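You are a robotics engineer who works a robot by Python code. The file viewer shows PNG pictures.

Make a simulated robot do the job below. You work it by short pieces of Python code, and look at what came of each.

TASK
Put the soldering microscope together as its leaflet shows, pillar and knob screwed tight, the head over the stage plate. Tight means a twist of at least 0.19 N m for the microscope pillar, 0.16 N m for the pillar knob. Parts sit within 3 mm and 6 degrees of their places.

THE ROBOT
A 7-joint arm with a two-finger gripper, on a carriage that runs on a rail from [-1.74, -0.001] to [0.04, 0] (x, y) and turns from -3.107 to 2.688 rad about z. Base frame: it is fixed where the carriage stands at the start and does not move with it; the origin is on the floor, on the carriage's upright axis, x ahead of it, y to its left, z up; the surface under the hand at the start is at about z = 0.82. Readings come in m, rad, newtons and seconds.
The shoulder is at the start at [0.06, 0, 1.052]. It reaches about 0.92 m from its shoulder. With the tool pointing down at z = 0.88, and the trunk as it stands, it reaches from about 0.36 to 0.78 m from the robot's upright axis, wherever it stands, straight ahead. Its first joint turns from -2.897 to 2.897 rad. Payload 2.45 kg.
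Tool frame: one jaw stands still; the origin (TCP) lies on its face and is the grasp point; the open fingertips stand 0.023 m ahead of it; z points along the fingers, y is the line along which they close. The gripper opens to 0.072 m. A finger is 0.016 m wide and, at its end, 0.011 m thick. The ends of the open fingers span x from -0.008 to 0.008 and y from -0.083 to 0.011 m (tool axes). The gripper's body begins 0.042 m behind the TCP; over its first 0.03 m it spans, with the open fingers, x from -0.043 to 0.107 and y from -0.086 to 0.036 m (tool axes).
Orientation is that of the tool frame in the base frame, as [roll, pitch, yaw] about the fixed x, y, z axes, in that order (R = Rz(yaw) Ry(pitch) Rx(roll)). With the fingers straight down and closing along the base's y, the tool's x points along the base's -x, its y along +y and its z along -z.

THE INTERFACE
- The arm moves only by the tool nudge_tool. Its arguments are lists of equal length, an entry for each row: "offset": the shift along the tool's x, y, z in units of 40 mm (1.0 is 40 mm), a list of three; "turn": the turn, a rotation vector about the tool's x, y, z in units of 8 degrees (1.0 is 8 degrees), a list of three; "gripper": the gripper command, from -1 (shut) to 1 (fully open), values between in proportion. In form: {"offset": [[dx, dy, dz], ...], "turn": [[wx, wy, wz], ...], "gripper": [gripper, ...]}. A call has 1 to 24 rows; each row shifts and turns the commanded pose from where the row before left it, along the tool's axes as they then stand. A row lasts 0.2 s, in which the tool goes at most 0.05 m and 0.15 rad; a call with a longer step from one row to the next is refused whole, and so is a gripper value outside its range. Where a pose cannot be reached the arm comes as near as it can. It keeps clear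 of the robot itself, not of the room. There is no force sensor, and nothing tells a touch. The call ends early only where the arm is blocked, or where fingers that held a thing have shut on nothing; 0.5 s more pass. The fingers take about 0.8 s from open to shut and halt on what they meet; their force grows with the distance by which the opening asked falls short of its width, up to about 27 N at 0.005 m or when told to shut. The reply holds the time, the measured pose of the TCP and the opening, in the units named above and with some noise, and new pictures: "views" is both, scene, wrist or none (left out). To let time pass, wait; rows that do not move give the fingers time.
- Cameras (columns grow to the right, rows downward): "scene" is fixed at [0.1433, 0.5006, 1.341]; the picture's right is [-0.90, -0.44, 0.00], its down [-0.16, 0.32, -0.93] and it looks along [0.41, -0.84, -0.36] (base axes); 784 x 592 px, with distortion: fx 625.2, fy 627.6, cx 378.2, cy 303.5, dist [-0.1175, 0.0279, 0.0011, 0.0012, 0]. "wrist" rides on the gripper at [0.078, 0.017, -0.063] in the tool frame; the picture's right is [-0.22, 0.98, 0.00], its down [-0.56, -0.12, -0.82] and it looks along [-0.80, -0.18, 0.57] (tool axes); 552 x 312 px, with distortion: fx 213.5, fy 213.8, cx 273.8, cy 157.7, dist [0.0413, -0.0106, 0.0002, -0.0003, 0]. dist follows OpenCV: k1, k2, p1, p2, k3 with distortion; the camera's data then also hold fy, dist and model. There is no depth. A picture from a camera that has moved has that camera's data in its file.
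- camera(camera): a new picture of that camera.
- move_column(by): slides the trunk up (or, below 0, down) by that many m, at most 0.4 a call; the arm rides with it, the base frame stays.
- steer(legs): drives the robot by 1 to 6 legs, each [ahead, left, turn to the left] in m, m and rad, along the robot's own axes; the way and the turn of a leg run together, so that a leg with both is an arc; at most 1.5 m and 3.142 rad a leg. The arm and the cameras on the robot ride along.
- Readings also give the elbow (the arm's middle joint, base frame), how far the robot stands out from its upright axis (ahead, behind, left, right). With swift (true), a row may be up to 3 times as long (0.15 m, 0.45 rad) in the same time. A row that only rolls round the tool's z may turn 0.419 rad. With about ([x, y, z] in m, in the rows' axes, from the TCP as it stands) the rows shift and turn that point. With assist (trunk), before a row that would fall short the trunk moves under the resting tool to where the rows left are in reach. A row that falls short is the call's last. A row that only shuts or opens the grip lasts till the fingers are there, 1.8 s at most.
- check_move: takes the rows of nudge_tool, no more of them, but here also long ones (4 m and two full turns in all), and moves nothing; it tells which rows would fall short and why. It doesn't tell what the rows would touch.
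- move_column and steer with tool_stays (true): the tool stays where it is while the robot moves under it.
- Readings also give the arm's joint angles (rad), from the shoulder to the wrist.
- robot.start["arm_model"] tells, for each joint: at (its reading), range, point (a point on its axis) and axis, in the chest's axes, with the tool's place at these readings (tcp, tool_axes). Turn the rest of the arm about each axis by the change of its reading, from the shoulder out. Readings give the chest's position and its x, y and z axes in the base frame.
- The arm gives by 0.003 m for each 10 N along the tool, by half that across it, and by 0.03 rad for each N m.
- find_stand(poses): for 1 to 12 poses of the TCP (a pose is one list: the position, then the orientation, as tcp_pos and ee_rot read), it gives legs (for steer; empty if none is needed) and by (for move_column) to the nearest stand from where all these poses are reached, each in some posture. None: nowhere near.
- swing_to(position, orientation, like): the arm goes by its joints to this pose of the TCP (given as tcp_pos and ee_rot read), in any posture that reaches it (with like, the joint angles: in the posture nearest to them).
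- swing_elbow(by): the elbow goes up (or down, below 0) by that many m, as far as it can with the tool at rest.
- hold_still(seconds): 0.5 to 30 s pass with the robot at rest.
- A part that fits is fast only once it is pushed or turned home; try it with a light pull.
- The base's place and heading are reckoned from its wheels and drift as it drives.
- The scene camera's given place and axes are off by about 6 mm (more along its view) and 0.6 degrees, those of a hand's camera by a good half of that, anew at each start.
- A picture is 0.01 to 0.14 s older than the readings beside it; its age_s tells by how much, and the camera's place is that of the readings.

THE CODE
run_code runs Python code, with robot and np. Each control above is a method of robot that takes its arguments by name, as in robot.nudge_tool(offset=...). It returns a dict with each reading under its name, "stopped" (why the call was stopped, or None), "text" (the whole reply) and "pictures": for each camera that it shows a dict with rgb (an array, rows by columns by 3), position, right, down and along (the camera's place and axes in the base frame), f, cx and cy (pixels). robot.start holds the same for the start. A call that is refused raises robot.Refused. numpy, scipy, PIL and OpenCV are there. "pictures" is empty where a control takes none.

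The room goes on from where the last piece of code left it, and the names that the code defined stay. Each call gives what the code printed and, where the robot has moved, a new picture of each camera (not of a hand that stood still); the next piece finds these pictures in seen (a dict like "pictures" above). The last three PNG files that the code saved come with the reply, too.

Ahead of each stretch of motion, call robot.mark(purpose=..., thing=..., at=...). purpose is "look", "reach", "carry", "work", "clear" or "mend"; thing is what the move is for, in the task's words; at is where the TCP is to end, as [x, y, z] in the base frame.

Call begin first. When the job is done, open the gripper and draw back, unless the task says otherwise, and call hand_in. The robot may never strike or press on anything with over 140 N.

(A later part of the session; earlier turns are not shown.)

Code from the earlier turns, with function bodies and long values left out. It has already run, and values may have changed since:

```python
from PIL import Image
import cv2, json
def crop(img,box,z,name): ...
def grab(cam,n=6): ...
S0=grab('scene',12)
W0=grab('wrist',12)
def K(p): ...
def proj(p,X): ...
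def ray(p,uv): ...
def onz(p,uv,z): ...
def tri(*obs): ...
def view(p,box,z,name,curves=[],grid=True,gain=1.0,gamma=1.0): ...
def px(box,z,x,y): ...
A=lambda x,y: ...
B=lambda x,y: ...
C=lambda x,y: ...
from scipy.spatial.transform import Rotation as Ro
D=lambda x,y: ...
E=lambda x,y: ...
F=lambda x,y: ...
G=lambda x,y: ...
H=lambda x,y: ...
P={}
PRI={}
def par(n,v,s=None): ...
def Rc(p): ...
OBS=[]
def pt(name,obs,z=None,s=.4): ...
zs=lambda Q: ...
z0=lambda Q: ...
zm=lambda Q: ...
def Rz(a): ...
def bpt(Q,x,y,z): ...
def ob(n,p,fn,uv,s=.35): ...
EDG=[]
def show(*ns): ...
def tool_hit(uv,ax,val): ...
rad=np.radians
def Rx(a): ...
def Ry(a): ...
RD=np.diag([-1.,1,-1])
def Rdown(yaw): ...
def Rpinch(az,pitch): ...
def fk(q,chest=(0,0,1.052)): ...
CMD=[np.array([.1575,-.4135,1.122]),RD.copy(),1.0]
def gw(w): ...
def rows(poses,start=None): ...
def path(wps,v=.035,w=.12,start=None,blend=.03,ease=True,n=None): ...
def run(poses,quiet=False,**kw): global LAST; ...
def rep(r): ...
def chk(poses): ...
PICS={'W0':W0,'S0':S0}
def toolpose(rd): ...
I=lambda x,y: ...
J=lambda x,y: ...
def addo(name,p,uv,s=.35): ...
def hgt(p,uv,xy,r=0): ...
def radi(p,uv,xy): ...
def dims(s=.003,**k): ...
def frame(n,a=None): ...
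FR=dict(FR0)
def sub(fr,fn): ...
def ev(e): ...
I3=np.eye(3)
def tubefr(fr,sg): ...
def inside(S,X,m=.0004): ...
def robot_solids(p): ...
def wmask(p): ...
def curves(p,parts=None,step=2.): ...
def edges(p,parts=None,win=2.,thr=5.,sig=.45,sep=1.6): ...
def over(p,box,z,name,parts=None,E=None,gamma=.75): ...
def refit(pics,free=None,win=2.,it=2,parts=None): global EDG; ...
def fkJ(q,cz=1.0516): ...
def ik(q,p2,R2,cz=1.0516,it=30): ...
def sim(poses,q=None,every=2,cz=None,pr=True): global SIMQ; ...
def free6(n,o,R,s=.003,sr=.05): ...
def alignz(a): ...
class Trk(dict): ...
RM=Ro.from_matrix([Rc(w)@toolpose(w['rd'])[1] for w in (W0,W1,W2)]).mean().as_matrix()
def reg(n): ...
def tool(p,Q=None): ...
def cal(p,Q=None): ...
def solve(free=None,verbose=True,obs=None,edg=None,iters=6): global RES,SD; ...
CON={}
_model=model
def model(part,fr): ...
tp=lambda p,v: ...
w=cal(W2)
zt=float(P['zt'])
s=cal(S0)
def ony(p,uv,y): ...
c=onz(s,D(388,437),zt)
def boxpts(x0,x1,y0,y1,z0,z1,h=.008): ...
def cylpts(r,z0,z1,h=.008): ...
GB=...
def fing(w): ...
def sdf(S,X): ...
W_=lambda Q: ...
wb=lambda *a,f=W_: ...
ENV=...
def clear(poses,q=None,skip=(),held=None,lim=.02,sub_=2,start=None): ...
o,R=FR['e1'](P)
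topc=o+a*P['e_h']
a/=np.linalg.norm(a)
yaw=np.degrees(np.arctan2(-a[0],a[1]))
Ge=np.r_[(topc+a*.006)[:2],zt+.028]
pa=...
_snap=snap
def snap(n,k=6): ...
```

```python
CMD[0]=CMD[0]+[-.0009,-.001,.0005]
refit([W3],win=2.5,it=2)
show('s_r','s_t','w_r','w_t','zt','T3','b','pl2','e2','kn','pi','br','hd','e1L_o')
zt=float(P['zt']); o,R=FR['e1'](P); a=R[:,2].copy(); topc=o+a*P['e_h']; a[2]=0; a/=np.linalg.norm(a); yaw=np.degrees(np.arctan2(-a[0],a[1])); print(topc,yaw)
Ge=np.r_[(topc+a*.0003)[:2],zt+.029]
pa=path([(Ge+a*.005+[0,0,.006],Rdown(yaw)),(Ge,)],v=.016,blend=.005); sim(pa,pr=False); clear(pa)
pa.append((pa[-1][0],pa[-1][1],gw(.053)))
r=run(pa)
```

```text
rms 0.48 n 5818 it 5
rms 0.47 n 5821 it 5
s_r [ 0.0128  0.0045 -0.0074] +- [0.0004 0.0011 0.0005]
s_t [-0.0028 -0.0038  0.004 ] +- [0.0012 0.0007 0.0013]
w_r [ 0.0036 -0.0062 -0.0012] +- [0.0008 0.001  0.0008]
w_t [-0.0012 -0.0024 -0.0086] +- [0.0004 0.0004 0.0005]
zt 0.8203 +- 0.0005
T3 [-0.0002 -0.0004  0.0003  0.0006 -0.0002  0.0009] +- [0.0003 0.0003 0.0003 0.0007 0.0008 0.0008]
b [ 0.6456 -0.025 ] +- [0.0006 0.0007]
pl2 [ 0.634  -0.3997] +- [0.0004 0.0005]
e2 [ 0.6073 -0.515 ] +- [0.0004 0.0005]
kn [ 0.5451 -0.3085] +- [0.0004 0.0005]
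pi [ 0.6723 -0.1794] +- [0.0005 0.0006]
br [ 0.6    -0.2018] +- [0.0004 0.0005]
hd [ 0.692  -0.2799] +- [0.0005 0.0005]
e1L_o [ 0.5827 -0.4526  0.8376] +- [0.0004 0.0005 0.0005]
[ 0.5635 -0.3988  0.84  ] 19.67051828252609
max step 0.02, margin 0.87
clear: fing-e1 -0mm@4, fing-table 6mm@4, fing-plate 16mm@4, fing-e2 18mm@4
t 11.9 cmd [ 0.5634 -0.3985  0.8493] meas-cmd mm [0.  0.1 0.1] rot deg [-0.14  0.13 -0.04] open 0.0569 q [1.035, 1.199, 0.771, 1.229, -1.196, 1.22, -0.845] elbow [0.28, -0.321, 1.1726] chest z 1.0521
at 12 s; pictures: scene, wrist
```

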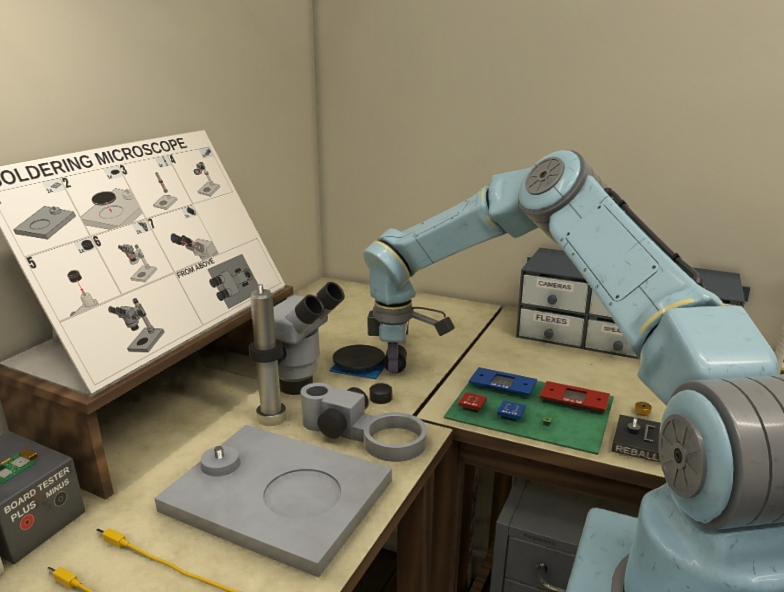

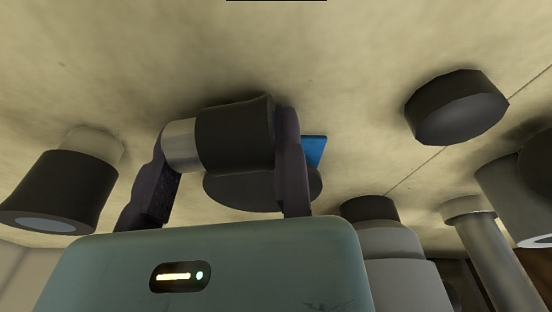

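```python
def inhand(name,o,R,s=.002,sr=.04):
    """frame of a held part, o and R in tool axes"""
    f=free6(name,o,R,s,sr); HELD[name]=f; return f
HELD={}; HOLD=None
def attach(n,part,f):
    for c in 'SW':
        p=PICS[c+str(n)]
        def g(Q,p=p): o,R=tool(p,Q); o2,R2=f(Q); return o+R@o2,R@R2
        p['fr'][part]=g
snap(4); o,R=FR['e1'](P); t,Rt=tool(W4); f=inhand('e1H',Rt.T@(o-t),Rt.T@R); attach(4,'e1',f)
refit([W4],win=2.5,it=2); print(f(P)); show('T4','zt','w_t')
FR['e1']=None
oh,Rh=f(P); held=oh+cylpts(.02,0,.057)@Rh.T
tilt=rad(2.7)-np.arcsin((Rt@Rh)[2,2]); print('tilt',np.degrees(tilt))
Rp=Rz(rad(yaw))@Rx(tilt)@RD
toph=oh+Rh[:,2]*P['e_h']; Pe=np.array([.512,-.548,zt+.0202-(Rp@toph)[2]]); print(Pe)
pa=path([(Ge+[-.03,-.012,.028],),([.512,-.47,.882],),(Pe+[0,0,.028],Rp),(Pe+[0,0,.003],)],v=.03); pa.append((Pe,Rp,CMD[2]))
sim(pa,pr=False); clear(pa,held=held)
```

```text
fk-cmd mm [ 0.3 -0.8  0.3] cam resid world mm [1.2 2.9 0. ]
rms 0.48 n 6635 it 5
rms 0.49 n 6658 it 5
(array([ 0.0024, -0.0564,  0.0097]), array([[-0.9187, -0.395 , -0.0058],
       [-0.0085,  0.005 ,  1.    ],
       [-0.3949,  0.9187, -0.008 ]]))
T4 [ 0.0005  0.0002 -0.0002 -0.0003  0.0007 -0.0007] +- [0.0003 0.0002 0.0002 0.0006 0.0008 0.0007]
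zt 0.8202 +- 0.0005
w_t [-0.001  -0.0023 -0.0082] +- [0.0004 0.0004 0.0005]
tilt 2.41998543358458
[ 0.512  -0.548   0.8497]
max step 0.20, margin 0.61
clear: held-table -2mm@8, fing-table 4mm@8, held-plate 9mm@0, cam-drawers 15mm@7
at 12 s; pictures: none, as the robot has not moved
```

```python
robot.mark(purpose='mend',thing='eyepiece',at=Pe.tolist())
pa+= [(Pe,Rp,CMD[2]),(Pe,Rp,gw(.066))]
r=run(pa); snap(5)
t,Rt=tool(W5); FR['e1']=free6('e1M',t+Rt@oh,Rt@Rh)
for p in (S5,W5): p['fr']=dict(FR)
refit([W5],win=2.5,it=2); print(FR['e1'](P)[0],t+Rt@oh)
az=6; d=np.array([np.cos(rad(az)),np.sin(rad(az)),0]); pc=np.r_[P['pl2'],zt]
Rh_=Rpinch(az,68); hk=lambda al,h:pc+d*al+[0,0,h]-Rh_@[0,.0115,.012]   # point on the finger's back that meets the rim
W_1=[(Pe+Rp@[0,.004,-.004],),(Pe+Rp@[0,.004,-.05],),([.58,-.45,.925],Rz(rad(az))@Ry(-rad(12))@Rdown(60),gw(.04)),(hk(.055,.05),Rh_,gw(.024)),(hk(.054,.018),)]
pa=path(W_1,v=.03,w=.14,blend=.015); q=sim(pa,every=4); clear(pa)
pc2=pc-d*.015; Rq=Rpinch(az,21)
pb=path([(hk(.032,.018),),(hk(.038,.05),),(pc2-d*.085+[0,0,.06],Rpinch(az,30)),(pc2-d*.08+[0,0,.021],Rq),(pc2-d*.06+[0,0,.021],)],start=pa[-1],v=.03,w=.1,blend=.005); q2=sim(pb,q); clear(pb,q,start=pa[-1])
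rc=bpt(P,-P['b_d'],0,P['bh']); print(rc)
for az2 in (15,0,-20):
    d2=Rz(rad(az2))[:,0]
    pc_=path([(pc2-d*.12+[0,0,.12],),([.43,-.22,.95],Rpinch((az+az2)/2,21)),(rc-d2*.06+[0,0,.08],Rpinch(az2,21)),(rc-d2*.06+[0,0,.02],)],start=pb[-1],v=.04); print(az2); sim(pc_,q2,every=3); clear(pc_,q2,start=pb[-1],skip=['plate'])
```

```text
t 14.4 cmd [ 0.512  -0.548   0.8497] meas-cmd mm [-0.7  0.4  1.9] rot deg [-0.13  0.26  0.02] open 0.0661 q [1.061, 1.374, 0.672, 0.646, -1.129, 1.545, -1.459] elbow [0.2777, -0.3429, 1.1036] chest z 1.0521
fk-cmd mm [-1.1 -0.  -0.1] cam resid world mm [ 1.   2.1 -0.4]
rms 0.49 n 7154 it 5
rms 0.49 n 7154 it 5
[ 0.5282 -0.6012  0.8374] [ 0.5276 -0.6013  0.8385]
0 [ 1.07  1.34  0.68  0.68 -1.12  1.54 -1.45] step 0.04 elbow [ 0.27 -0.34  1.11]  
4 [ 1.11  1.22  0.78  0.91 -1.12  1.4  -1.58] step 0.08 elbow [ 0.26 -0.34  1.17]  
8 [ 1.12  1.19  0.92  1.09 -1.13  1.21 -1.84] step 0.07 elbow [ 0.26 -0.33  1.18]  
12 [ 0.96  1.33  1.    0.91 -1.18  1.1  -2.19] step 0.11 elbow [ 0.32 -0.31  1.13]  
14 [ 0.94  1.4   1.    0.88 -1.19  1.05 -2.22] step 0.02 elbow [ 0.32 -0.31  1.1 ]  
max step 0.11, margin 0.63
clear: fing-e1 1mm@0, body-shelf 3mm@13, fing-plate 7mm@14, fing-table 8mm@14, body-leaflet 14mm@13, arm-head 15mm@14, wrist-head 16mm@14, fing-e2 16mm@5, body-head 17mm@14, cam-drawers 17mm@0
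0 [ 0.99  1.37  0.99  0.97 -1.2   1.01 -2.18] step 0.09 elbow [ 0.31 -0.32  1.11]  
2 [ 1.07  1.31  1.03  1.1  -1.19  0.94 -2.12] step 0.11 elbow [ 0.28 -0.33  1.14]  
4 [ 1.27  1.31  1.1   1.38 -1.2   0.63 -1.97] step 0.15 elbow [ 0.21 -0.37  1.14]  
6 [ 1.44  1.34  1.14  1.58 -1.24  0.37 -1.88] step 0.13 elbow [ 0.15 -0.39  1.13]  
8 [ 1.61  1.43  1.19  1.71 -1.26  0.18 -1.9 ] step 0.08 elbow [ 0.08 -0.41  1.09]  
10 [ 1.66  1.69  1.3   1.67 -1.31  0.14 -2.07] step 0.14 elbow [ 0.06 -0.4   0.99]  
11 [ 1.62  1.69  1.3   1.64 -1.31  0.14 -2.06] step 0.04 elbow [ 0.08 -0.4   1.  ]  
max step 0.16, margin 0.37
clear: wrist-stencils -6mm@10, fing-plate -2mm@0, body-table 2mm@10, fing-table 2mm@10, body-shelf 4mm@0, arm-stencils 4mm@11, cam-table 6mm@10, wrist-table 9mm@10, cam-e2 16mm@0, wrist-head 17mm@0, body-head 17mm@0, arm-head 18mm@0, arm-reball 20mm@10, arm-table 26mm@11
[ 0.5163 -0.0255  0.8414]
15
0 [ 1.64  1.65  1.3   1.68 -1.3   0.13 -2.03] step 0.04 elbow [ 0.07 -0.41  1.01]  
3 [ 1.78  1.45  1.32  1.89 -1.26  0.11 -1.9 ] step 0.09 elbow [ 0.01 -0.4   1.09]  
6 [ 1.69  1.07  0.99  2.24 -0.85 -0.48 -1.83] step 0.15 elbow [ 0.05 -0.37  1.23]  
9 [ 1.53  0.98  0.89  2.52 -0.46 -0.83 -2.01] step 0.14 elbow [ 0.1  -0.35  1.26]  
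12 [ 1.21  1.07  0.87  2.65 -0.04 -1.22 -2.13] step 0.14 elbow [ 0.22 -0.33  1.23] LIM 
15 [ 1.07  1.3   0.77  2.6  -0.01 -1.41 -2.19] step 0.05 elbow [ 0.28 -0.34  1.13] LIM 
max step 0.27, margin -0.09
clear: fing-base 1mm@15, wrist-stencils 2mm@0, body-table 10mm@0, fing-table 10mm@0, cam-table 14mm@0, cam-bracket 15mm@15, wrist-table 17mm@0, arm-stencils 20mm@0, arm-reball 38mm@0
0
0 [ 1.65  1.65  1.3   1.68 -1.3   0.13 -2.03] step 0.04 elbow [ 0.07 -0.41  1.01]  
3 [ 1.77  1.4   1.27  1.9  -1.26  0.04 -1.83] step 0.16 elbow [ 0.02 -0.4   1.11]  
6 [ 1.63  1.    0.91  2.3  -0.64 -0.64 -1.88] step 0.18 elbow [ 0.07 -0.36  1.25]  
9 [ 1.44  0.97  0.86  2.61 -0.14 -1.1  -2.03] step 0.18 elbow [ 0.14 -0.34  1.26] LIM 
12 [ 1.08  1.17  0.95  2.73  0.45 -1.71 -2.02] step 0.22 elbow [ 0.27 -0.32  1.19] LIM 
15 [ 0.93  1.42  0.85  2.66  0.48 -1.99 -1.98] step 0.05 elbow [ 0.33 -0.31  1.09] LIM 
max step 0.35, margin -0.16
clear: fing-base 1mm@15, wrist-stencils 2mm@0, body-table 11mm@0, fing-table 11mm@0, cam-table 14mm@0, wrist-table 17mm@0, arm-stencils 21mm@0, arm-reball 38mm@0
-20
0 [ 1.64  1.65  1.3   1.68 -1.3   0.13 -2.03] step 0.04 elbow [ 0.07 -0.41  1.01]  
3 [ 1.76  1.38  1.25  1.9  -1.26  0.   -1.8 ] step 0.19 elbow [ 0.02 -0.4   1.12]  
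6 [ 1.58  0.97  0.87  2.33 -0.44 -0.77 -1.91] step 0.21 elbow [ 0.09 -0.35  1.26]  
9 [ 1.38  0.98  0.88  2.65  0.17 -1.36 -1.98] step 0.22 elbow [ 0.16 -0.34  1.26] LIM 
12 [ 0.98  1.24  1.04  2.74  0.96 -2.19 -1.71] step 0.30 elbow [ 0.3  -0.31  1.17] LIM 
15 [ 0.61  1.36  0.91  2.64  1.56 -2.8  -1.03] step 0.12 elbow [ 0.41 -0.21  1.11] LIM 
16 [ 0.59  1.4   0.86  2.61  1.54 -2.83 -0.99] step 0.05 elbow [ 0.41 -0.2   1.1 ] LIM 
max step 0.39, margin -0.17
clear: fing-base 1mm@16, wrist-stencils 2mm@0, body-table 10mm@0, fing-table 10mm@0, cam-table 14mm@0, wrist-table 17mm@0, body-base 17mm@16, arm-stencils 20mm@0, arm-reball 38mm@0
at 14 s; pictures: scene, wrist
```

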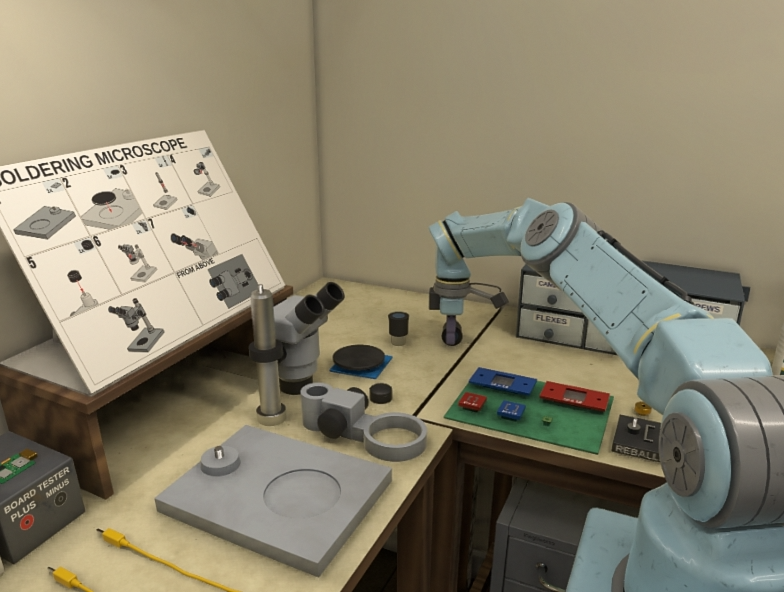

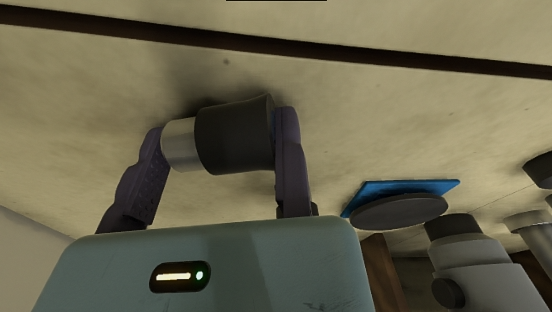

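```python
ims=[]
for p,b in [(S1,(470,180,650,330)),(S2,(380,240,560,390)),(S3,(320,170,500,320)),(S0,(590,40,770,190))]:
    q=p['rd']['joint angles']; t,R,Jm,pt_=fkJ(q); a6=Jm[3:,5]; Ra=alignz(a6); th=np.linspace(0,6.28,40)
    ring=lambda s,r:pt_[5]+a6*s+np.stack([r*np.cos(th),r*np.sin(th),0*th],1)@Ra.T
    view(p,b,4,'t.png',curves=[ring(.05,.045),ring(-.05,.045),t+np.r_[GB['body'][::5],GB['cam'][::3]]@R.T,np.linspace(pt_[4],pt_[5],20),t+cylpts(.042,-.11,-.075,.01)@R.T]); ims.append(np.array(Image.open('t.png'))); print(a6)
Image.fromarray(np.vstack([np.hstack(ims[:2]),np.hstack(ims[2:])])).save('t.png')
print('pinch a6',fkJ(q2)[2][3:,5],fkJ(q2)[3][3:6])
s=cal(S0); print([onz(s,D(*u),zt+.0175) for u in [(220,572),(175,630)]])
```

```text
[0.9382 0.32   0.1321]
[0.6746 0.4542 0.5819]
[ 0.451   0.7369 -0.5037]
[ 0.866   0.0078 -0.5   ]
pinch a6 [0.5288 0.8251 0.199 ] [[ 0.0772 -0.4035  0.9946]
 [ 0.1779 -0.4363  0.9627]
 [ 0.3906 -0.4253  0.9058]]
[array([ 0.4235, -0.4503,  0.8378]), array([ 0.4244, -0.3985,  0.8378])]
at 14 s; pictures: t.png
```

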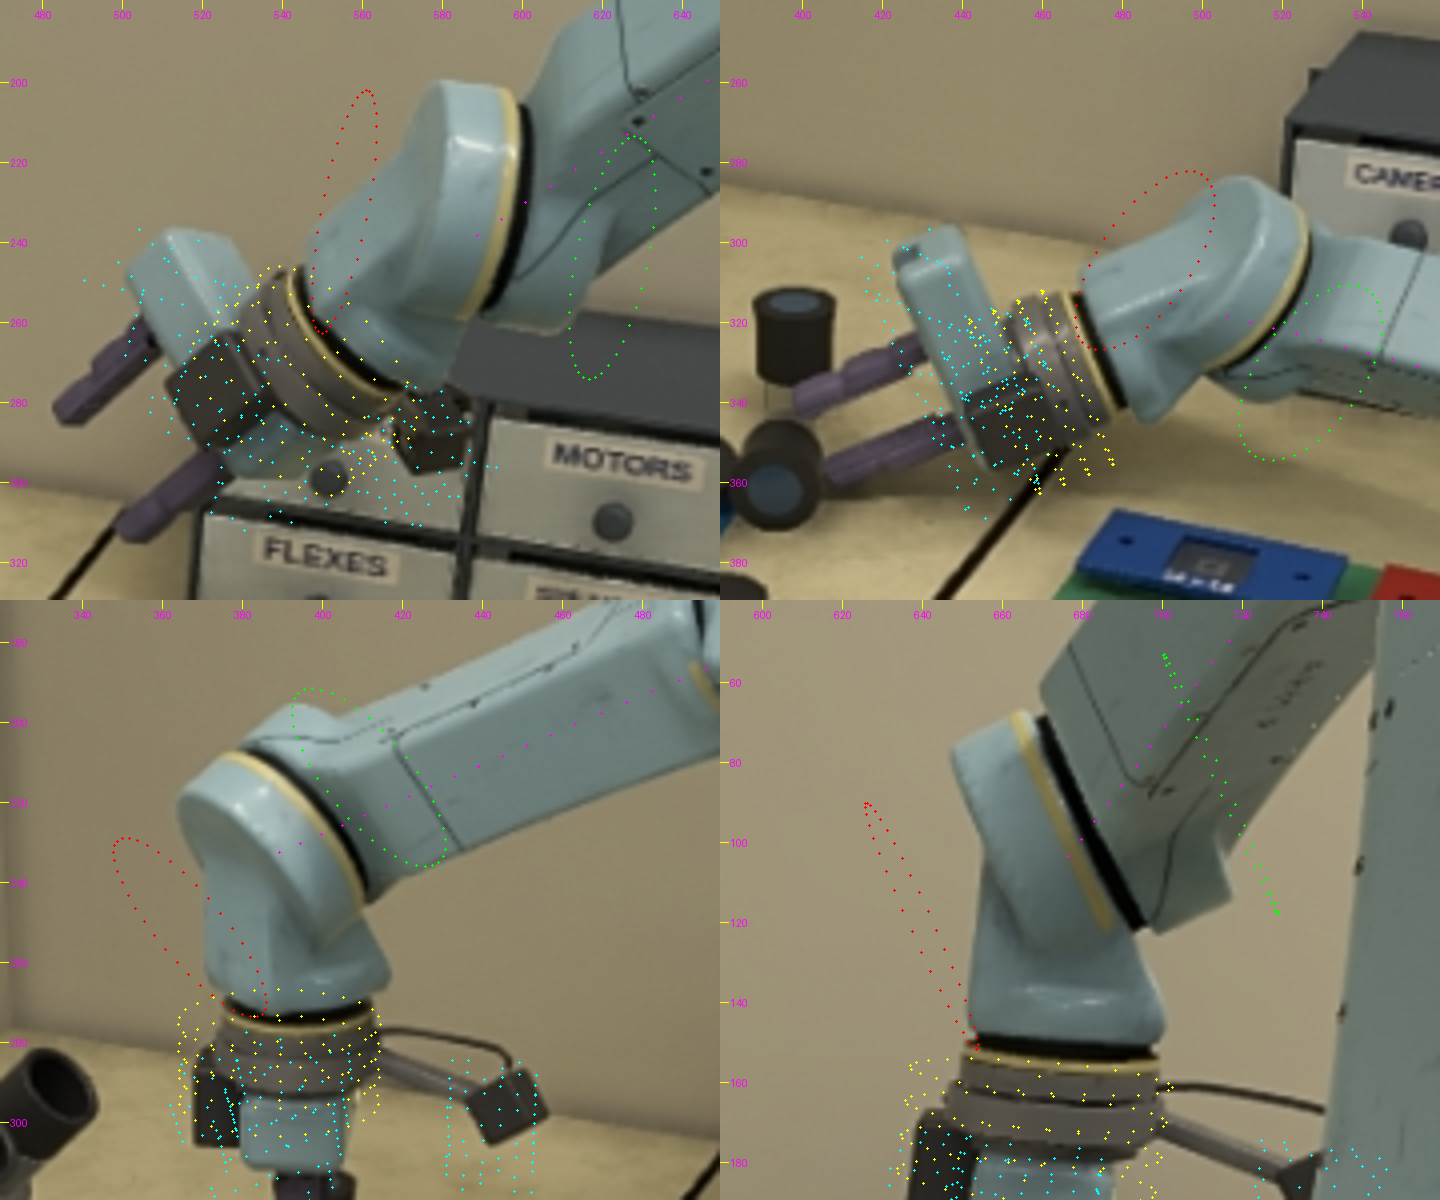

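```python
GB['wrist']=np.r_[cylpts(.04,-.14,-.075),cylpts(.048,-.22,-.15,.015)]
zt=float(P['zt']); pc=np.r_[P['pl2'],zt]; print(pc)
d=Rz(rad(3))[:,0]; Rh_=Rz(rad(3))@Ry(-rad(18))@RD; hk=lambda al,h:pc+d*al+[0,0,h]-Rh_@[.008,-.009,.015]
pa=path([(Pe+Rp@[0,.004,-.004],),(Pe+Rp@[0,.004,-.045],),([.545,-.455,.915],Rz(rad(12))@Ry(-rad(5))@RD,gw(.05)),(hk(.052,.055),Rh_,gw(.018)),(hk(.052,.018),)],v=.03,w=.14,blend=.02)
pa+=path([(hk(.046-.016,.018),)],start=pa[-1],v=.007)
q=sim(pa,every=4); clear(pa[:-4]); clear(pa,skip=['plate'])
```

```text
[ 0.6338 -0.3997  0.8204]
0 [ 1.07  1.34  0.68  0.68 -1.12  1.54 -1.45] step 0.04 elbow [ 0.27 -0.34  1.11]  
4 [ 1.12  1.15  0.76  1.08 -1.06  1.32 -1.02] step 0.15 elbow [ 0.25 -0.33  1.19]  
8 [ 0.98  1.21  0.8   1.02 -1.03  1.16 -0.74] step 0.05 elbow [ 0.3  -0.31  1.17]  
12 [ 0.88  1.33  0.81  0.89 -1.02  1.04 -0.62] step 0.02 elbow [ 0.34 -0.29  1.12]  
16 [ 0.93  1.29  0.81  1.01 -1.03  0.98 -0.57] step 0.03 elbow [ 0.32 -0.3   1.14]  
17 [ 0.94  1.29  0.81  1.02 -1.03  0.98 -0.56] step 0.02 elbow [ 0.32 -0.3   1.14]  
max step 0.16, margin 0.65
clear: fing-e1 1mm@0, fing-plate 3mm@13, arm-head 8mm@12, fing-table 9mm@0, fing-e2 12mm@6, wrist-head 14mm@13, cam-drawers 17mm@0, body-head 17mm@12
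clear: fing-e1 1mm@0, arm-head 8mm@12, fing-table 9mm@0, fing-e2 12mm@6, wrist-head 13mm@15, cam-drawers 17mm@0, body-head 17mm@12
at 14 s; pictures: none, as the robot has not moved
```

```python
robot.mark(purpose='work',thing='stage plate',at=pa[-1][0].tolist())
r=run(pa)
par('pl3',P['pl2']-d[:2]*.016); FR['plate']=frame('pl3'); snap(6)
over(S6,(310,300,480,400),8,'a.png'); over(W6,(60,0,552,240),3,'b.png')
```

```text
t 18.4 cmd [ 0.6662 -0.389   0.8552] meas-cmd mm [-0.1 -0.9  1.3] rot deg [-0.04  0.12  0.06] open 0.0159 q [0.953, 1.302, 0.857, 1.016, -1.096, 1.009, -0.548] elbow [0.315, -0.3099, 1.1347] chest z 1.0517
fk-cmd mm [-1.1 -0.4  0.1] cam resid world mm [1.6 1.7 0.6]
at 18 s; pictures: scene, wrist, a.png, b.png
```

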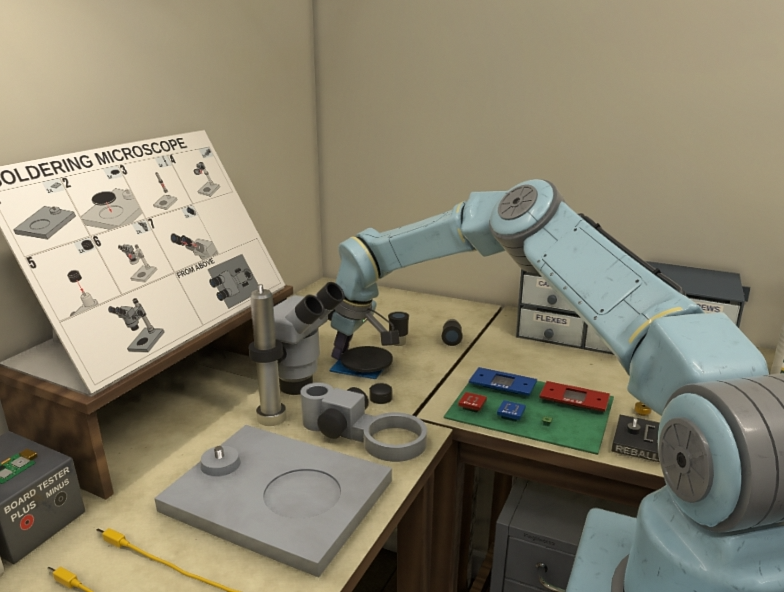

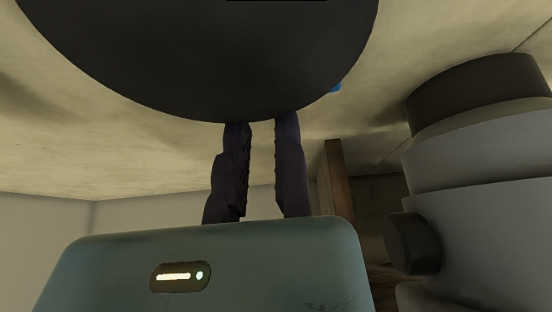

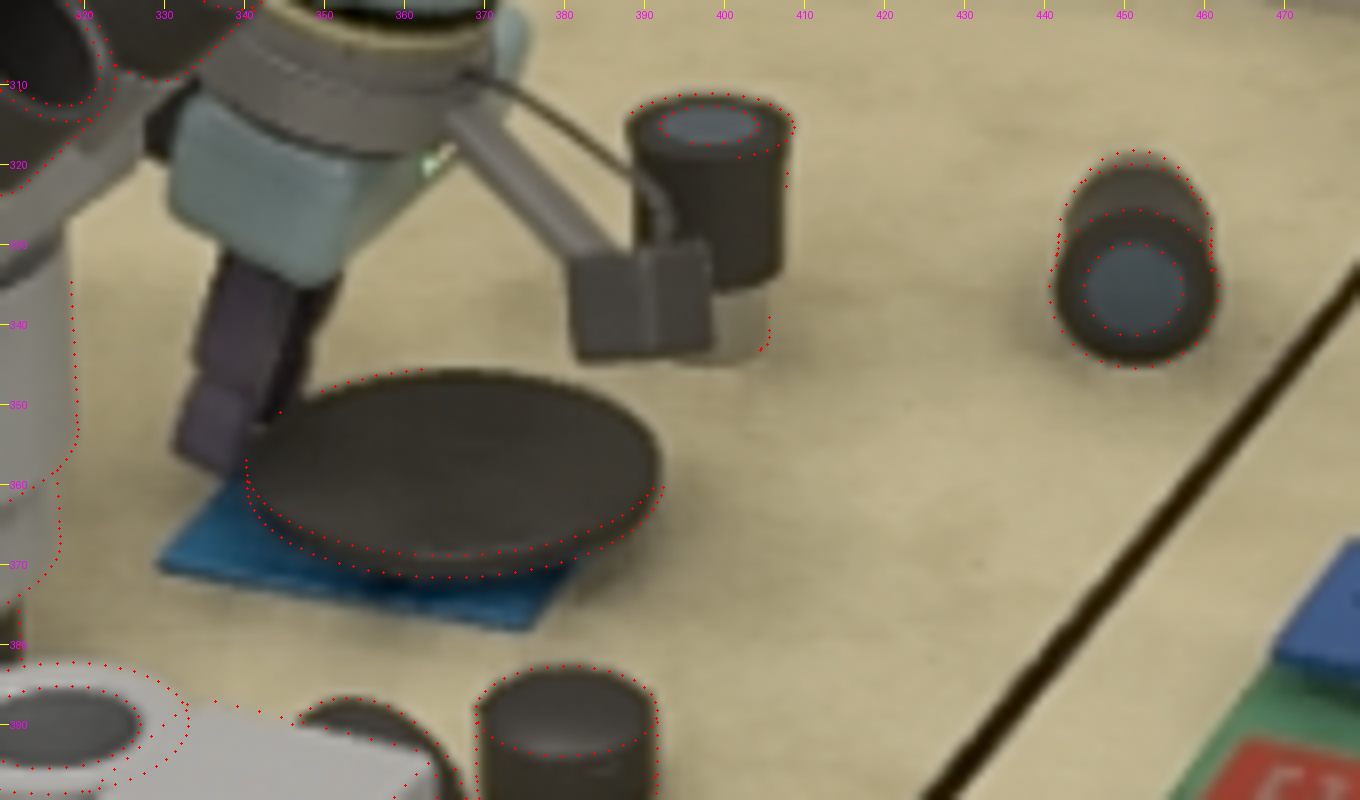

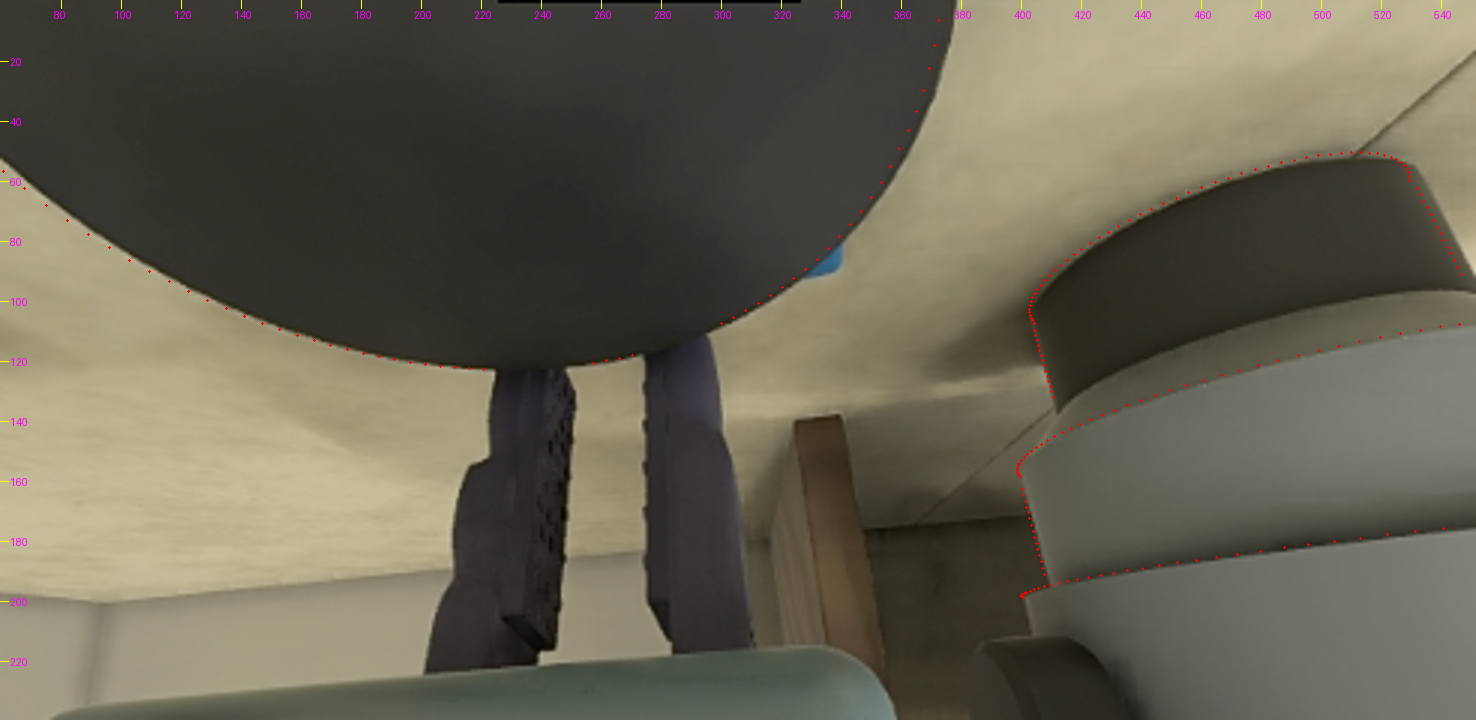

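```python
P['pl3']=P['pl3']+[0,.001]
refit([W6],win=3,it=2); refit([S6],win=1.5,it=1,parts=['plate','e1']); show('pl3','pl_h','pl_t','pl_r','zt','w_t','w_r','T6','hd','h_r0','h_r1','h_r2','h_z0','h_zc','h_z1')
zt=float(P['zt']); pc=np.r_[P['pl3'],zt]; az=8; d=Rz(rad(az))[:,0]; Rq=Rpinch(az,20)
tipat=lambda al,h,R=Rq:pc+d*al+[0,0,h]-R@[0,0,.023]    # upper edge of the fixed fingertip
print(tipat(-.039,.0105))
pa=path([(CMD[0]+[.004,0,.012],),(CMD[0]+[-.01,-.005,.05],),([.57,-.41,.92],Rz(rad(az))@Ry(-rad(40))@Rdown(65),gw(.022)),(tipat(-.06,.045),Rq),(tipat(-.055,.0135),)],v=.03,w=.13,blend=.015)
q=sim(pa); clear(pa)
rc=bpt(P,-P['b_d'],0,P['bh']); print(rc)
az2=35; d2=Rz(rad(az2))[:,0]
pb=path([(tipat(-.039,.0105),),(tipat(-.07,.07),),([.47,-.36,.95],Rpinch(20,22)),([.42,-.2,.96],Rpinch(az2,26)),(rc-d2*.052+[0,0,.075],Rpinch(az2,26)),(rc-d2*.06+[0,0,.03],Rpinch(az2,40))],start=pa[-1],v=.04); sim(pb,q,every=2); clear(pb,q,start=pa[-1],skip=['plate'],held=np.array([0,0,.062])+cylpts(.047,0,.005)@Rx(np.pi/2).T)
```

```text
rms 0.49 n 7356 it 5
rms 0.49 n 7363 it 5
rms 0.49 n 7481 it 5
pl3 [ 0.6178 -0.3999] +- [0.0004 0.0004]
pl_h 0.0177 +- 0.0001
pl_t 0.0053 +- 0.0001
pl_r 0.0471 +- 0.0001
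zt 0.8205 +- 0.0004
w_t [-0.0011 -0.0021 -0.0082] +- [0.0004 0.0003 0.0004]
w_r [ 0.0025 -0.0056 -0.0013] +- [0.0006 0.0008 0.0006]
T6 [-0.0001 -0.0004 -0.0003 -0.0014  0.0011 -0.0003] +- [0.0003 0.0002 0.0002 0.0007 0.001  0.0011]
hd [ 0.6921 -0.2798] +- [0.0004 0.0004]
h_r0 0.0285 +- 0.0001
h_r1 0.038 +- 0.0001
h_r2 0.0429 +- 0.0001
h_z0 0.025 +- 0.003
h_zc 0.035 +- 0.0001
h_z1 0.061 +- 0.0001
[ 0.5577 -0.4083  0.8389]
0 [ 0.95  1.29  0.86  1.01 -1.09  1.03 -0.56] step 0.02 elbow [ 0.31 -0.31  1.14]  
2 [ 1.02  1.21  0.9   1.12 -1.09  1.01 -0.61] step 0.07 elbow [ 0.29 -0.32  1.17]  
4 [ 1.11  1.18  0.95  1.26 -1.14  0.86 -0.74] step 0.07 elbow [ 0.26 -0.33  1.18]  
6 [ 1.21  1.18  1.    1.37 -1.18  0.74 -0.91] step 0.09 elbow [ 0.23 -0.35  1.19]  
8 [ 1.3   1.2   1.07  1.46 -1.21  0.67 -1.12] step 0.11 elbow [ 0.2  -0.36  1.18]  
10 [ 1.4   1.25  1.16  1.52 -1.23  0.63 -1.39] step 0.14 elbow [ 0.16 -0.38  1.17]  
12 [ 1.49  1.32  1.22  1.59 -1.27  0.52 -1.58] step 0.11 elbow [ 0.13 -0.39  1.14]  
14 [ 1.58  1.43  1.25  1.67 -1.35  0.3  -1.67] step 0.10 elbow [ 0.09 -0.4   1.1 ]  
16 [ 1.68  1.67  1.38  1.69 -1.37  0.28 -2.03] step 0.23 elbow [ 0.05 -0.41  1.01]  
18 [ 1.69  1.8   1.43  1.65 -1.35  0.31 -2.22] step 0.03 elbow [ 0.05 -0.4   0.95]  
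max step 0.23, margin 0.26
clear: arm-reball -7mm@18, wrist-stencils -1mm@18, body-table 2mm@18, arm-stencils 2mm@18, fing-table 3mm@18, fing-plate 3mm@0, cam-table 6mm@18, wrist-table 9mm@18, body-stencils 18mm@18, arm-head 19mm@0, body-head 19mm@0, wrist-head 19mm@0, arm-table 23mm@18
[ 0.5161 -0.0254  0.8415]
0 [ 1.65  1.8   1.43  1.62 -1.36  0.3  -2.2 ] step 0.03 elbow [ 0.07 -0.4   0.95]  
2 [ 1.75  1.69  1.46  1.76 -1.33  0.35 -2.16] step 0.07 elbow [ 0.03 -0.4   1.  ]  
4 [ 1.84  1.67  1.56  1.91 -1.24  0.57 -2.34] step 0.09 elbow [-0.01 -0.4   1.01]  
6 [ 1.88  1.61  1.53  2.11 -1.27  0.54 -2.26] step 0.10 elbow [-0.03 -0.4   1.03]  
8 [ 1.87  1.54  1.5   2.29 -1.32  0.48 -2.14] step 0.09 elbow [-0.02 -0.4   1.06]  
10 [ 1.72  1.47  1.39  2.41 -1.97  0.31 -1.37] step 0.53 elbow [ 0.04 -0.41  1.09]  
12 [ 1.55  1.71  1.47  2.47 -2.43  0.68 -1.16] step 0.19 elbow [ 0.11 -0.4   0.99]  
14 [ 1.45  1.66  1.41  2.45 -2.47  0.83 -1.15] step 0.05 elbow [ 0.15 -0.4   1.01]  
15 [ 1.43  1.64  1.38  2.44 -2.46  0.85 -1.15] step 0.03 elbow [ 0.15 -0.4   1.02]  
max step 0.53, margin 0.10
clear: held-table -19mm@15, held-base -10mm@15, arm-reball -4mm@0, wrist-stencils -0mm@0, body-table 2mm@0, arm-stencils 3mm@0, fing-table 4mm@0, cam-table 6mm@0, fing-base 7mm@15, wrist-table 10mm@0, arm-table 24mm@0
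at 18 s; pictures: none, as the robot has not moved
```

```python
def manifold(q,p,R,n=40,h=.08,cz=1.0516):
    out=[]
    for sg in (1,-1):
        x,_=ik(q,p,R,cz); v0=None; L=[]
        for i in range(n):
            v=np.linalg.svd(fkJ(x,cz)[2])[2][-1]
            if v0 is None: v0=v*sg*np.sign(v[2])
            v*=np.sign(v@v0); v0=v; x,_=ik(x+h*v,p,R,cz); L.append(x)
        out=L[::-1]+out if sg==1 else out+L
    return out
for x in manifold(q,tipat(-.039,.0105),Rq,60)[::5]: print(x.round(2),fkJ(x)[3][3].round(2),np.linalg.svd(fkJ(x)[2])[1][-1].round(3))
for azv,az in[(-15,0),(-25,0),(-25,-10)]:
    d=Rz(rad(az))[:,0]; Rq=Rpinch(az,20); tipat=lambda al,h,R=Rq:pc+d*al+[0,0,h]-R@[0,0,.023]
    pa=path([(CMD[0]+[.004,0,.012],),(CMD[0]+[-.01,-.005,.05],),([.57,-.41,.92],Rz(rad(azv))@Ry(-rad(50))@Rdown(65),gw(.022)),(tipat(-.06,.045),Rq),(tipat(-.055,.0135),)],v=.03,w=.13,blend=.015)
    print(azv,az); sim(pa,every=3)
```

```text
[ 0.29  2.29  4.21  1.62 -3.49  2.28 -3.63] [ 0.36 -0.12  0.8 ] 0.175
[ 0.38  2.38  4.01  1.62 -3.27  2.16 -3.42] [ 0.33 -0.14  0.77] 0.184
[ 0.5   2.46  3.79  1.62 -3.08  2.03 -3.24] [ 0.29 -0.16  0.76] 0.188
[ 0.66  2.51  3.54  1.62 -2.91  1.89 -3.08] [ 0.26 -0.17  0.74] 0.19
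[ 0.83  2.54  3.28  1.62 -2.75  1.76 -2.94] [ 0.23 -0.2   0.74] 0.188
[ 1.01  2.54  3.01  1.62 -2.61  1.62 -2.81] [ 0.2  -0.22  0.74] 0.184
[ 1.18  2.51  2.75  1.62 -2.47  1.48 -2.69] [ 0.18 -0.24  0.74] 0.178
[ 1.34  2.46  2.48  1.62 -2.32  1.32 -2.57] [ 0.15 -0.27  0.76] 0.169
[ 1.48  2.37  2.23  1.62 -2.17  1.14 -2.45] [ 0.12 -0.3   0.78] 0.157
[ 1.58  2.24  2.    1.62 -2.01  0.93 -2.33] [ 0.09 -0.33  0.81] 0.14
[ 1.64  2.1   1.78  1.62 -1.83  0.72 -2.23] [ 0.07 -0.36  0.85] 0.116
[ 1.66  1.94  1.59  1.62 -1.62  0.49 -2.17] [ 0.07 -0.38  0.9 ] 0.088
[ 1.64  1.78  1.4   1.62 -1.3   0.27 -2.24] [ 0.07 -0.4   0.96] 0.076
[ 1.63  1.71  1.32  1.62 -0.98  0.18 -2.44] [ 0.07 -0.4   0.99] 0.1
[ 1.62  1.67  1.27  1.62 -0.68  0.13 -2.68] [ 0.08 -0.4   1.  ] 0.13
[ 1.61  1.65  1.24  1.62 -0.38  0.12 -2.95] [ 0.08 -0.4   1.01] 0.154
[ 1.6   1.63  1.22  1.62 -0.09  0.11 -3.22] [ 0.08 -0.41  1.02] 0.168
[ 1.59  1.61  1.19  1.62  0.2   0.11 -3.49] [ 0.09 -0.41  1.02] 0.168
[ 1.58  1.58  1.16  1.62  0.49  0.13 -3.76] [ 0.09 -0.41  1.03] 0.153
[ 1.57  1.55  1.12  1.62  0.78  0.15 -4.04] [ 0.1  -0.41  1.04] 0.125
[ 1.54  1.5   1.05  1.62  1.06  0.22 -4.3 ] [ 0.1  -0.41  1.06] 0.092
[ 1.48  1.41  0.91  1.62  1.29  0.37 -4.51] [ 0.13 -0.4   1.09] 0.079
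[ 1.37  1.29  0.7   1.62  1.42  0.6  -4.61] [ 0.17 -0.39  1.13] 0.103
[ 1.21  1.2   0.45  1.62  1.5   0.85 -4.65] [ 0.21 -0.36  1.17] 0.133
-15 0
0 [ 0.95  1.29  0.86  1.01 -1.09  1.03 -0.56] step 0.02 elbow [ 0.31 -0.31  1.14]  
3 [ 1.06  1.16  0.88  1.25 -1.15  0.85 -0.53] step 0.13 elbow [ 0.27 -0.32  1.19]  
6 [ 1.16  1.06  0.81  1.53 -1.35  0.44 -0.38] step 0.14 elbow [ 0.23 -0.32  1.23]  
9 [ 1.31  1.06  0.88  1.72 -2.26  0.28  0.22] step 0.33 elbow [ 0.18 -0.35  1.23]  
12 [ 1.52  1.3   1.11  1.81 -2.82  0.35  0.12] step 0.15 elbow [ 0.11 -0.39  1.14]  
15 [ 1.65  1.52  1.21  1.81 -3.14  0.2  -0.05] step 0.09 elbow [ 0.06 -0.41  1.06] LIM 
17 [ 1.65  1.63  1.21  1.76 -3.2   0.16 -0.1 ] step 0.03 elbow [ 0.06 -0.41  1.02] LIM 
max step 0.46, margin -0.34
-25 0
0 [ 0.95  1.29  0.86  1.01 -1.09  1.03 -0.56] step 0.02 elbow [ 0.31 -0.31  1.14]  
3 [ 1.06  1.14  0.86  1.28 -1.17  0.82 -0.47] step 0.15 elbow [ 0.27 -0.32  1.2 ]  
6 [ 1.08  0.98  0.65  1.58 -1.5   0.33 -0.05] step 0.22 elbow [ 0.25 -0.3   1.25]  
9 [ 1.32  1.06  0.88  1.8  -2.66  0.47  0.53] step 0.25 elbow [ 0.18 -0.35  1.23]  
12 [ 1.49  1.26  1.03  1.85 -3.14  0.45  0.44] step 0.14 elbow [ 0.12 -0.39  1.16] LIM 
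15 [ 1.63  1.48  1.16  1.82 -3.47  0.22  0.31] step 0.10 elbow [ 0.07 -0.41  1.07] LIM 
17 [ 1.63  1.59  1.17  1.76 -3.53  0.17  0.27] step 0.03 elbow [ 0.07 -0.41  1.03] LIM 
max step 0.53, margin -0.67
-25 -10
0 [ 0.95  1.29  0.86  1.01 -1.09  1.03 -0.56] step 0.02 elbow [ 0.31 -0.31  1.14]  
3 [ 1.06  1.14  0.86  1.28 -1.16  0.82 -0.47] step 0.15 elbow [ 0.27 -0.32  1.2 ]  
6 [ 1.08  0.98  0.66  1.58 -1.5   0.33 -0.06] step 0.21 elbow [ 0.25 -0.3   1.25]  
9 [ 1.32  1.06  0.88  1.8  -2.67  0.48  0.54] step 0.26 elbow [ 0.18 -0.35  1.23]  
12 [ 1.48  1.25  1.01  1.9  -3.22  0.59  0.44] step 0.16 elbow [ 0.13 -0.39  1.16] LIM 
15 [ 1.57  1.45  1.06  1.9  -3.59  0.54  0.33] step 0.08 elbow [ 0.09 -0.41  1.08] LIM 
16 [ 1.57  1.49  1.06  1.88 -3.61  0.54  0.32] step 0.03 elbow [ 0.1  -0.41  1.07] LIM 
max step 0.53, margin -0.75
at 18 s; pictures: none, as the robot has not moved
```

```python
az=6; d=Rz(rad(az))[:,0]; Rq=Rpinch(az,20); tipat=lambda al,h,R=Rq:pc+d*al+[0,0,h]-R@[0,0,.023]
for x in manifold([1.3,1.2,.6,1.62,-.5,-1,-1.5],tipat(-.039,.0105),Rq,30)[::4]: print(x.round(2),fkJ(x)[3][3].round(2),np.linalg.svd(fkJ(x)[2])[1][-1].round(3))
p1=path([(CMD[0]+[.004,0,.012],),(CMD[0]+[-.015,-.008,.05],),([.60,-.41,.935],)],v=.03,blend=.015); q1=sim(p1,every=5); clear(p1)
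def jpath(qa,qb,g,n=14): return [(fkJ(x)[0],fkJ(x)[1],g) for x in np.linspace(qa,qb,n+1)[1:]]
Pm,Rm_=tipat(-.06,.07,Rpinch(az,24)),Rpinch(az,24)
for seed in ([1.3,1.,.6,1.62,-.5,-1,-1.5],[1.1,.8,.2,1.62,-.5,-1,-1.5]):
    qb,_=ik(seed,Pm,Rm_); print('goal',qb.round(2)); pj=jpath(q1,qb,CMD[2]); print(np.array([p[0] for p in pj])[::3].round(3).tolist())
    pa=path([(tipat(-.055,.0135),Rq),(tipat(-.039,.0105),)],start=[Pm,Rm_,CMD[2]]); q2=sim(pa,qb,every=9); clear(pa,qb,start=[Pm,Rm_,CMD[2]])
    for az2 in (35,):
        d2=Rz(rad(az2))[:,0]
        pb=path([(tipat(-.07,.07),),([.47,-.36,.95],Rpinch(12,22)),([.45,-.2,.95],Rpinch(az2-5,26)),(rc-d2*.052+[0,0,.075],Rpinch(az2,26)),(rc-d2*.06+[0,0,.03],Rpinch(az2,40))],start=pa[-1],v=.04); sim(pb,q2,every=3); clear(pb,q2,start=pa[-1],skip=['plate'],held=np.array([0,0,.062])+cylpts(.047,0,.005)@Rx(np.pi/2).T)
```

```text
[ 1.6   1.61  1.2   1.64 -2.66 -0.05 -0.55] [ 0.08 -0.41  1.02] 0.146
[ 1.59  1.6   1.18  1.64 -2.43 -0.06 -0.77] [ 0.09 -0.41  1.02] 0.123
[ 1.59  1.59  1.17  1.64 -2.19 -0.07 -0.98] [ 0.09 -0.41  1.03] 0.095
[ 1.58  1.57  1.14  1.64 -1.95 -0.1  -1.18] [ 0.09 -0.41  1.04] 0.066
[ 1.55  1.51  1.07  1.64 -1.7  -0.19 -1.33] [ 0.1  -0.41  1.06] 0.047
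[ 1.49  1.42  0.93  1.64 -1.5  -0.35 -1.35] [ 0.12 -0.4   1.09] 0.062
[ 1.4   1.32  0.76  1.64 -1.35 -0.53 -1.29] [ 0.15 -0.39  1.13] 0.09
[ 1.3   1.24  0.59  1.64 -1.22 -0.7  -1.2 ] [ 0.19 -0.37  1.15] 0.116
[ 1.16  1.17  0.36  1.64 -1.07 -0.92 -1.08] [ 0.23 -0.35  1.18] 0.143
[ 1.04  1.14  0.18  1.64 -0.95 -1.08 -0.98] [ 0.26 -0.33  1.19] 0.159
[ 0.91  1.13 -0.    1.64 -0.83 -1.24 -0.87] [ 0.3  -0.3   1.19] 0.172
[ 0.79  1.14 -0.19  1.64 -0.7  -1.39 -0.75] [ 0.33 -0.28  1.19] 0.181
[ 0.67  1.17 -0.36  1.64 -0.56 -1.54 -0.62] [ 0.36 -0.25  1.18] 0.187
[ 0.56  1.22 -0.53  1.64 -0.42 -1.69 -0.48] [ 0.38 -0.23  1.16] 0.191
[ 0.47  1.28 -0.68  1.64 -0.27 -1.83 -0.34] [ 0.4  -0.2   1.14] 0.192
0 [ 0.95  1.29  0.86  1.01 -1.09  1.03 -0.56] step 0.02 elbow [ 0.31 -0.31  1.14]  
4 [ 1.14  1.12  0.91  1.25 -1.06  1.02 -0.56] step 0.04 elbow [ 0.25 -0.33  1.21]  
max step 0.09, margin 0.77
clear: fing-plate 3mm@0, fing-table 17mm@0, arm-head 19mm@0, body-head 19mm@0, wrist-head 19mm@0
goal [ 1.28  1.04  0.51  1.74 -1.25 -0.71 -1.04]
[[0.6, -0.422, 0.927], [0.599, -0.449, 0.911], [0.592, -0.457, 0.902], [0.576, -0.446, 0.898], [0.549, -0.42, 0.899]]
0 [ 1.28  1.07  0.51  1.73 -1.23 -0.73 -1.07] step 0.04 elbow [ 0.18 -0.35  1.22]  
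3 [ 1.26  1.22  0.52  1.64 -1.17 -0.77 -1.17] step 0.03 elbow [ 0.2  -0.37  1.16]  
max step 0.07, margin 0.84
clear: wrist-stencils -1mm@2, body-table -1mm@3, arm-stencils -1mm@3, fing-plate -1mm@3, fing-table 0mm@3, cam-table 3mm@3, wrist-table 6mm@3, arm-table 20mm@3
0 [ 1.28  1.17  0.52  1.68 -1.18 -0.78 -1.15] step 0.04 elbow [ 0.19 -0.37  1.18]  
3 [ 1.4   0.93  0.55  1.95 -1.28 -0.82 -1.06] step 0.10 elbow [ 0.14 -0.34  1.27]  
6 [ 1.37  0.81  0.57  2.19 -1.31 -0.83 -1.14] step 0.07 elbow [ 0.14 -0.31  1.31]  
9 [ 1.23  0.81  0.62  2.38 -1.09 -0.8  -1.44] step 0.15 elbow [ 0.19 -0.29  1.31]  
12 [ 0.97  0.87  0.59  2.47 -0.68 -0.83 -1.75] step 0.09 elbow [ 0.26 -0.26  1.29]  
14 [ 0.87  0.86  0.5   2.44 -0.61 -0.72 -1.81] step 0.04 elbow [ 0.29 -0.24  1.29]  
max step 0.17, margin 0.10
clear: held-table -19mm@14, held-base -10mm@14, wrist-stencils 6mm@0, fing-base 7mm@14, body-table 8mm@0, fing-table 9mm@0, cam-table 11mm@0, wrist-table 15mm@0, arm-stencils 16mm@0, arm-table 38mm@0
goal [ 1.13  0.99  0.29  1.74 -1.12 -0.91 -0.94]
[[0.602, -0.421, 0.926], [0.605, -0.446, 0.907], [0.6, -0.453, 0.898], [0.583, -0.443, 0.895], [0.551, -0.419, 0.898]]
0 [ 1.14  1.02  0.29  1.73 -1.1  -0.92 -0.97] step 0.03 elbow [ 0.22 -0.33  1.23]  
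3 [ 1.12  1.16  0.31  1.64 -1.03 -0.97 -1.05] step 0.03 elbow [ 0.24 -0.34  1.18]  
max step 0.07, margin 0.84
clear: wrist-stencils -1mm@2, body-table -1mm@3, arm-stencils -1mm@3, fing-plate -1mm@3, fing-table 0mm@3, cam-table 3mm@3, wrist-table 6mm@3, arm-table 20mm@3
0 [ 1.14  1.12  0.31  1.68 -1.04 -0.97 -1.04] step 0.04 elbow [ 0.23 -0.34  1.2 ]  
3 [ 1.23  0.87  0.32  1.95 -1.15 -1.02 -0.97] step 0.10 elbow [ 0.18 -0.31  1.29]  
6 [ 1.19  0.75  0.33  2.19 -1.21 -1.04 -1.07] step 0.07 elbow [ 0.19 -0.28  1.32]  
9 [ 1.04  0.74  0.38  2.38 -1.05 -1.   -1.31] step 0.12 elbow [ 0.22 -0.25  1.33]  
12 [ 0.82  0.81  0.41  2.47 -0.71 -0.98 -1.58] step 0.07 elbow [ 0.29 -0.22  1.31]  
14 [ 0.73  0.81  0.33  2.44 -0.68 -0.83 -1.63] step 0.05 elbow [ 0.31 -0.2   1.31]  
max step 0.13, margin 0.10
clear: held-table -19mm@14, held-base -10mm@14, wrist-stencils 6mm@0, fing-base 7mm@14, body-table 8mm@0, fing-table 9mm@0, cam-table 11mm@0, wrist-table 15mm@0, arm-stencils 16mm@0, arm-table 38mm@0
at 18 s; pictures: none, as the robot has not moved
```

```python
def tool_hit(p,uv,ax,val):
    c=cal(p); t,R=tool(p); o=R.T@(c['position']-t); d=R.T@ray(c,uv); return (o+d*(val-o[ax])/d[ax]).round(4)
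print([tool_hit(W0,u,0,.02) for u in [(275,218),(352,227),(362,255),(374,310),(32,310)]])
print([tool_hit(S2,px((320,280),8,*u),0,x) for u,x in [((1012,615),-.02),((1030,617),-.043),((1335,527),-.015),((1250,530),-.013),((1190,570),-.015),((720,657),-.007),((830,622),-.007)]])
print([tool_hit(W2,px((190,0),8,*u),0,.008) for u in [(683,865),(790,846),(825,880),(850,920),(875,1000),(886,1100)]])
az=6; Rq=Rpinch(az,21); tipat=lambda al,h,R=Rq:pc+d*al+[0,0,h]-R@[0,0,.023]
p1=path([(CMD[0]+[.004,0,.012],),(CMD[0]+[-.015,-.008,.05],),([.585,-.405,.95],None,gw(.02))],v=.03,blend=.015); q1=sim(p1,every=5); clear(p1)
Pm,Rm_=tipat(-.065,.10,Rpinch(az,24)),Rpinch(az,24); qb,_=ik([1.15,.9,.3,1.74,-1.1,-.9,-.95],Pm,Rm_); print(Pm,qb)
pj=jpath(q1,qb,gw(.02)); clear(pj,q1,start=p1[-1],lim=.06)
```

```text
[array([ 0.02  ,  0.0037, -0.0426]), array([ 0.02  ,  0.0265, -0.0469]), array([ 0.02  ,  0.0275, -0.0543]), array([ 0.02  ,  0.0273, -0.066 ]), array([ 0.02 , -0.074, -0.065])]
[array([-0.02  ,  0.0224, -0.0444]), array([-0.043,  0.013, -0.05 ]), array([-0.015 ,  0.0347, -0.1175]), array([-0.013 ,  0.0285, -0.0999]), array([-0.015 ,  0.0311, -0.0843]), array([-0.007 ,  0.0114,  0.0209]), array([-0.007 ,  0.0135, -0.0051])]
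[array([0.008 , 0.0016, 0.0225]), array([0.008 , 0.0089, 0.0226]), array([0.008 , 0.0111, 0.0188]), array([0.008 , 0.0125, 0.0148]), array([0.008 , 0.0136, 0.0076]), array([ 0.008 ,  0.0136, -0.0005])]
0 [ 0.95  1.29  0.86  1.01 -1.09  1.03 -0.56] step 0.02 elbow [ 0.31 -0.31  1.14]  
5 [ 1.17  1.07  0.93  1.32 -1.05  1.01 -0.54] step 0.04 elbow [ 0.23 -0.33  1.23]  
max step 0.09, margin 0.77
clear: fing-plate 3mm@0, fing-table 17mm@0, arm-head 18mm@0, wrist-head 19mm@0, body-head 19mm@0
[ 0.5322 -0.4089  0.9299] [ 1.1495  0.9242  0.2951  1.7629 -1.1596 -0.8986 -0.8826]
clear: fing-e2 41mm@6, body-head 53mm@0, cam-e1 54mm@9, fing-plate 59mm@6, arm-stencils 102mm@13, arm-head 112mm@2
at 18 s; pictures: none, as the robot has not moved
```

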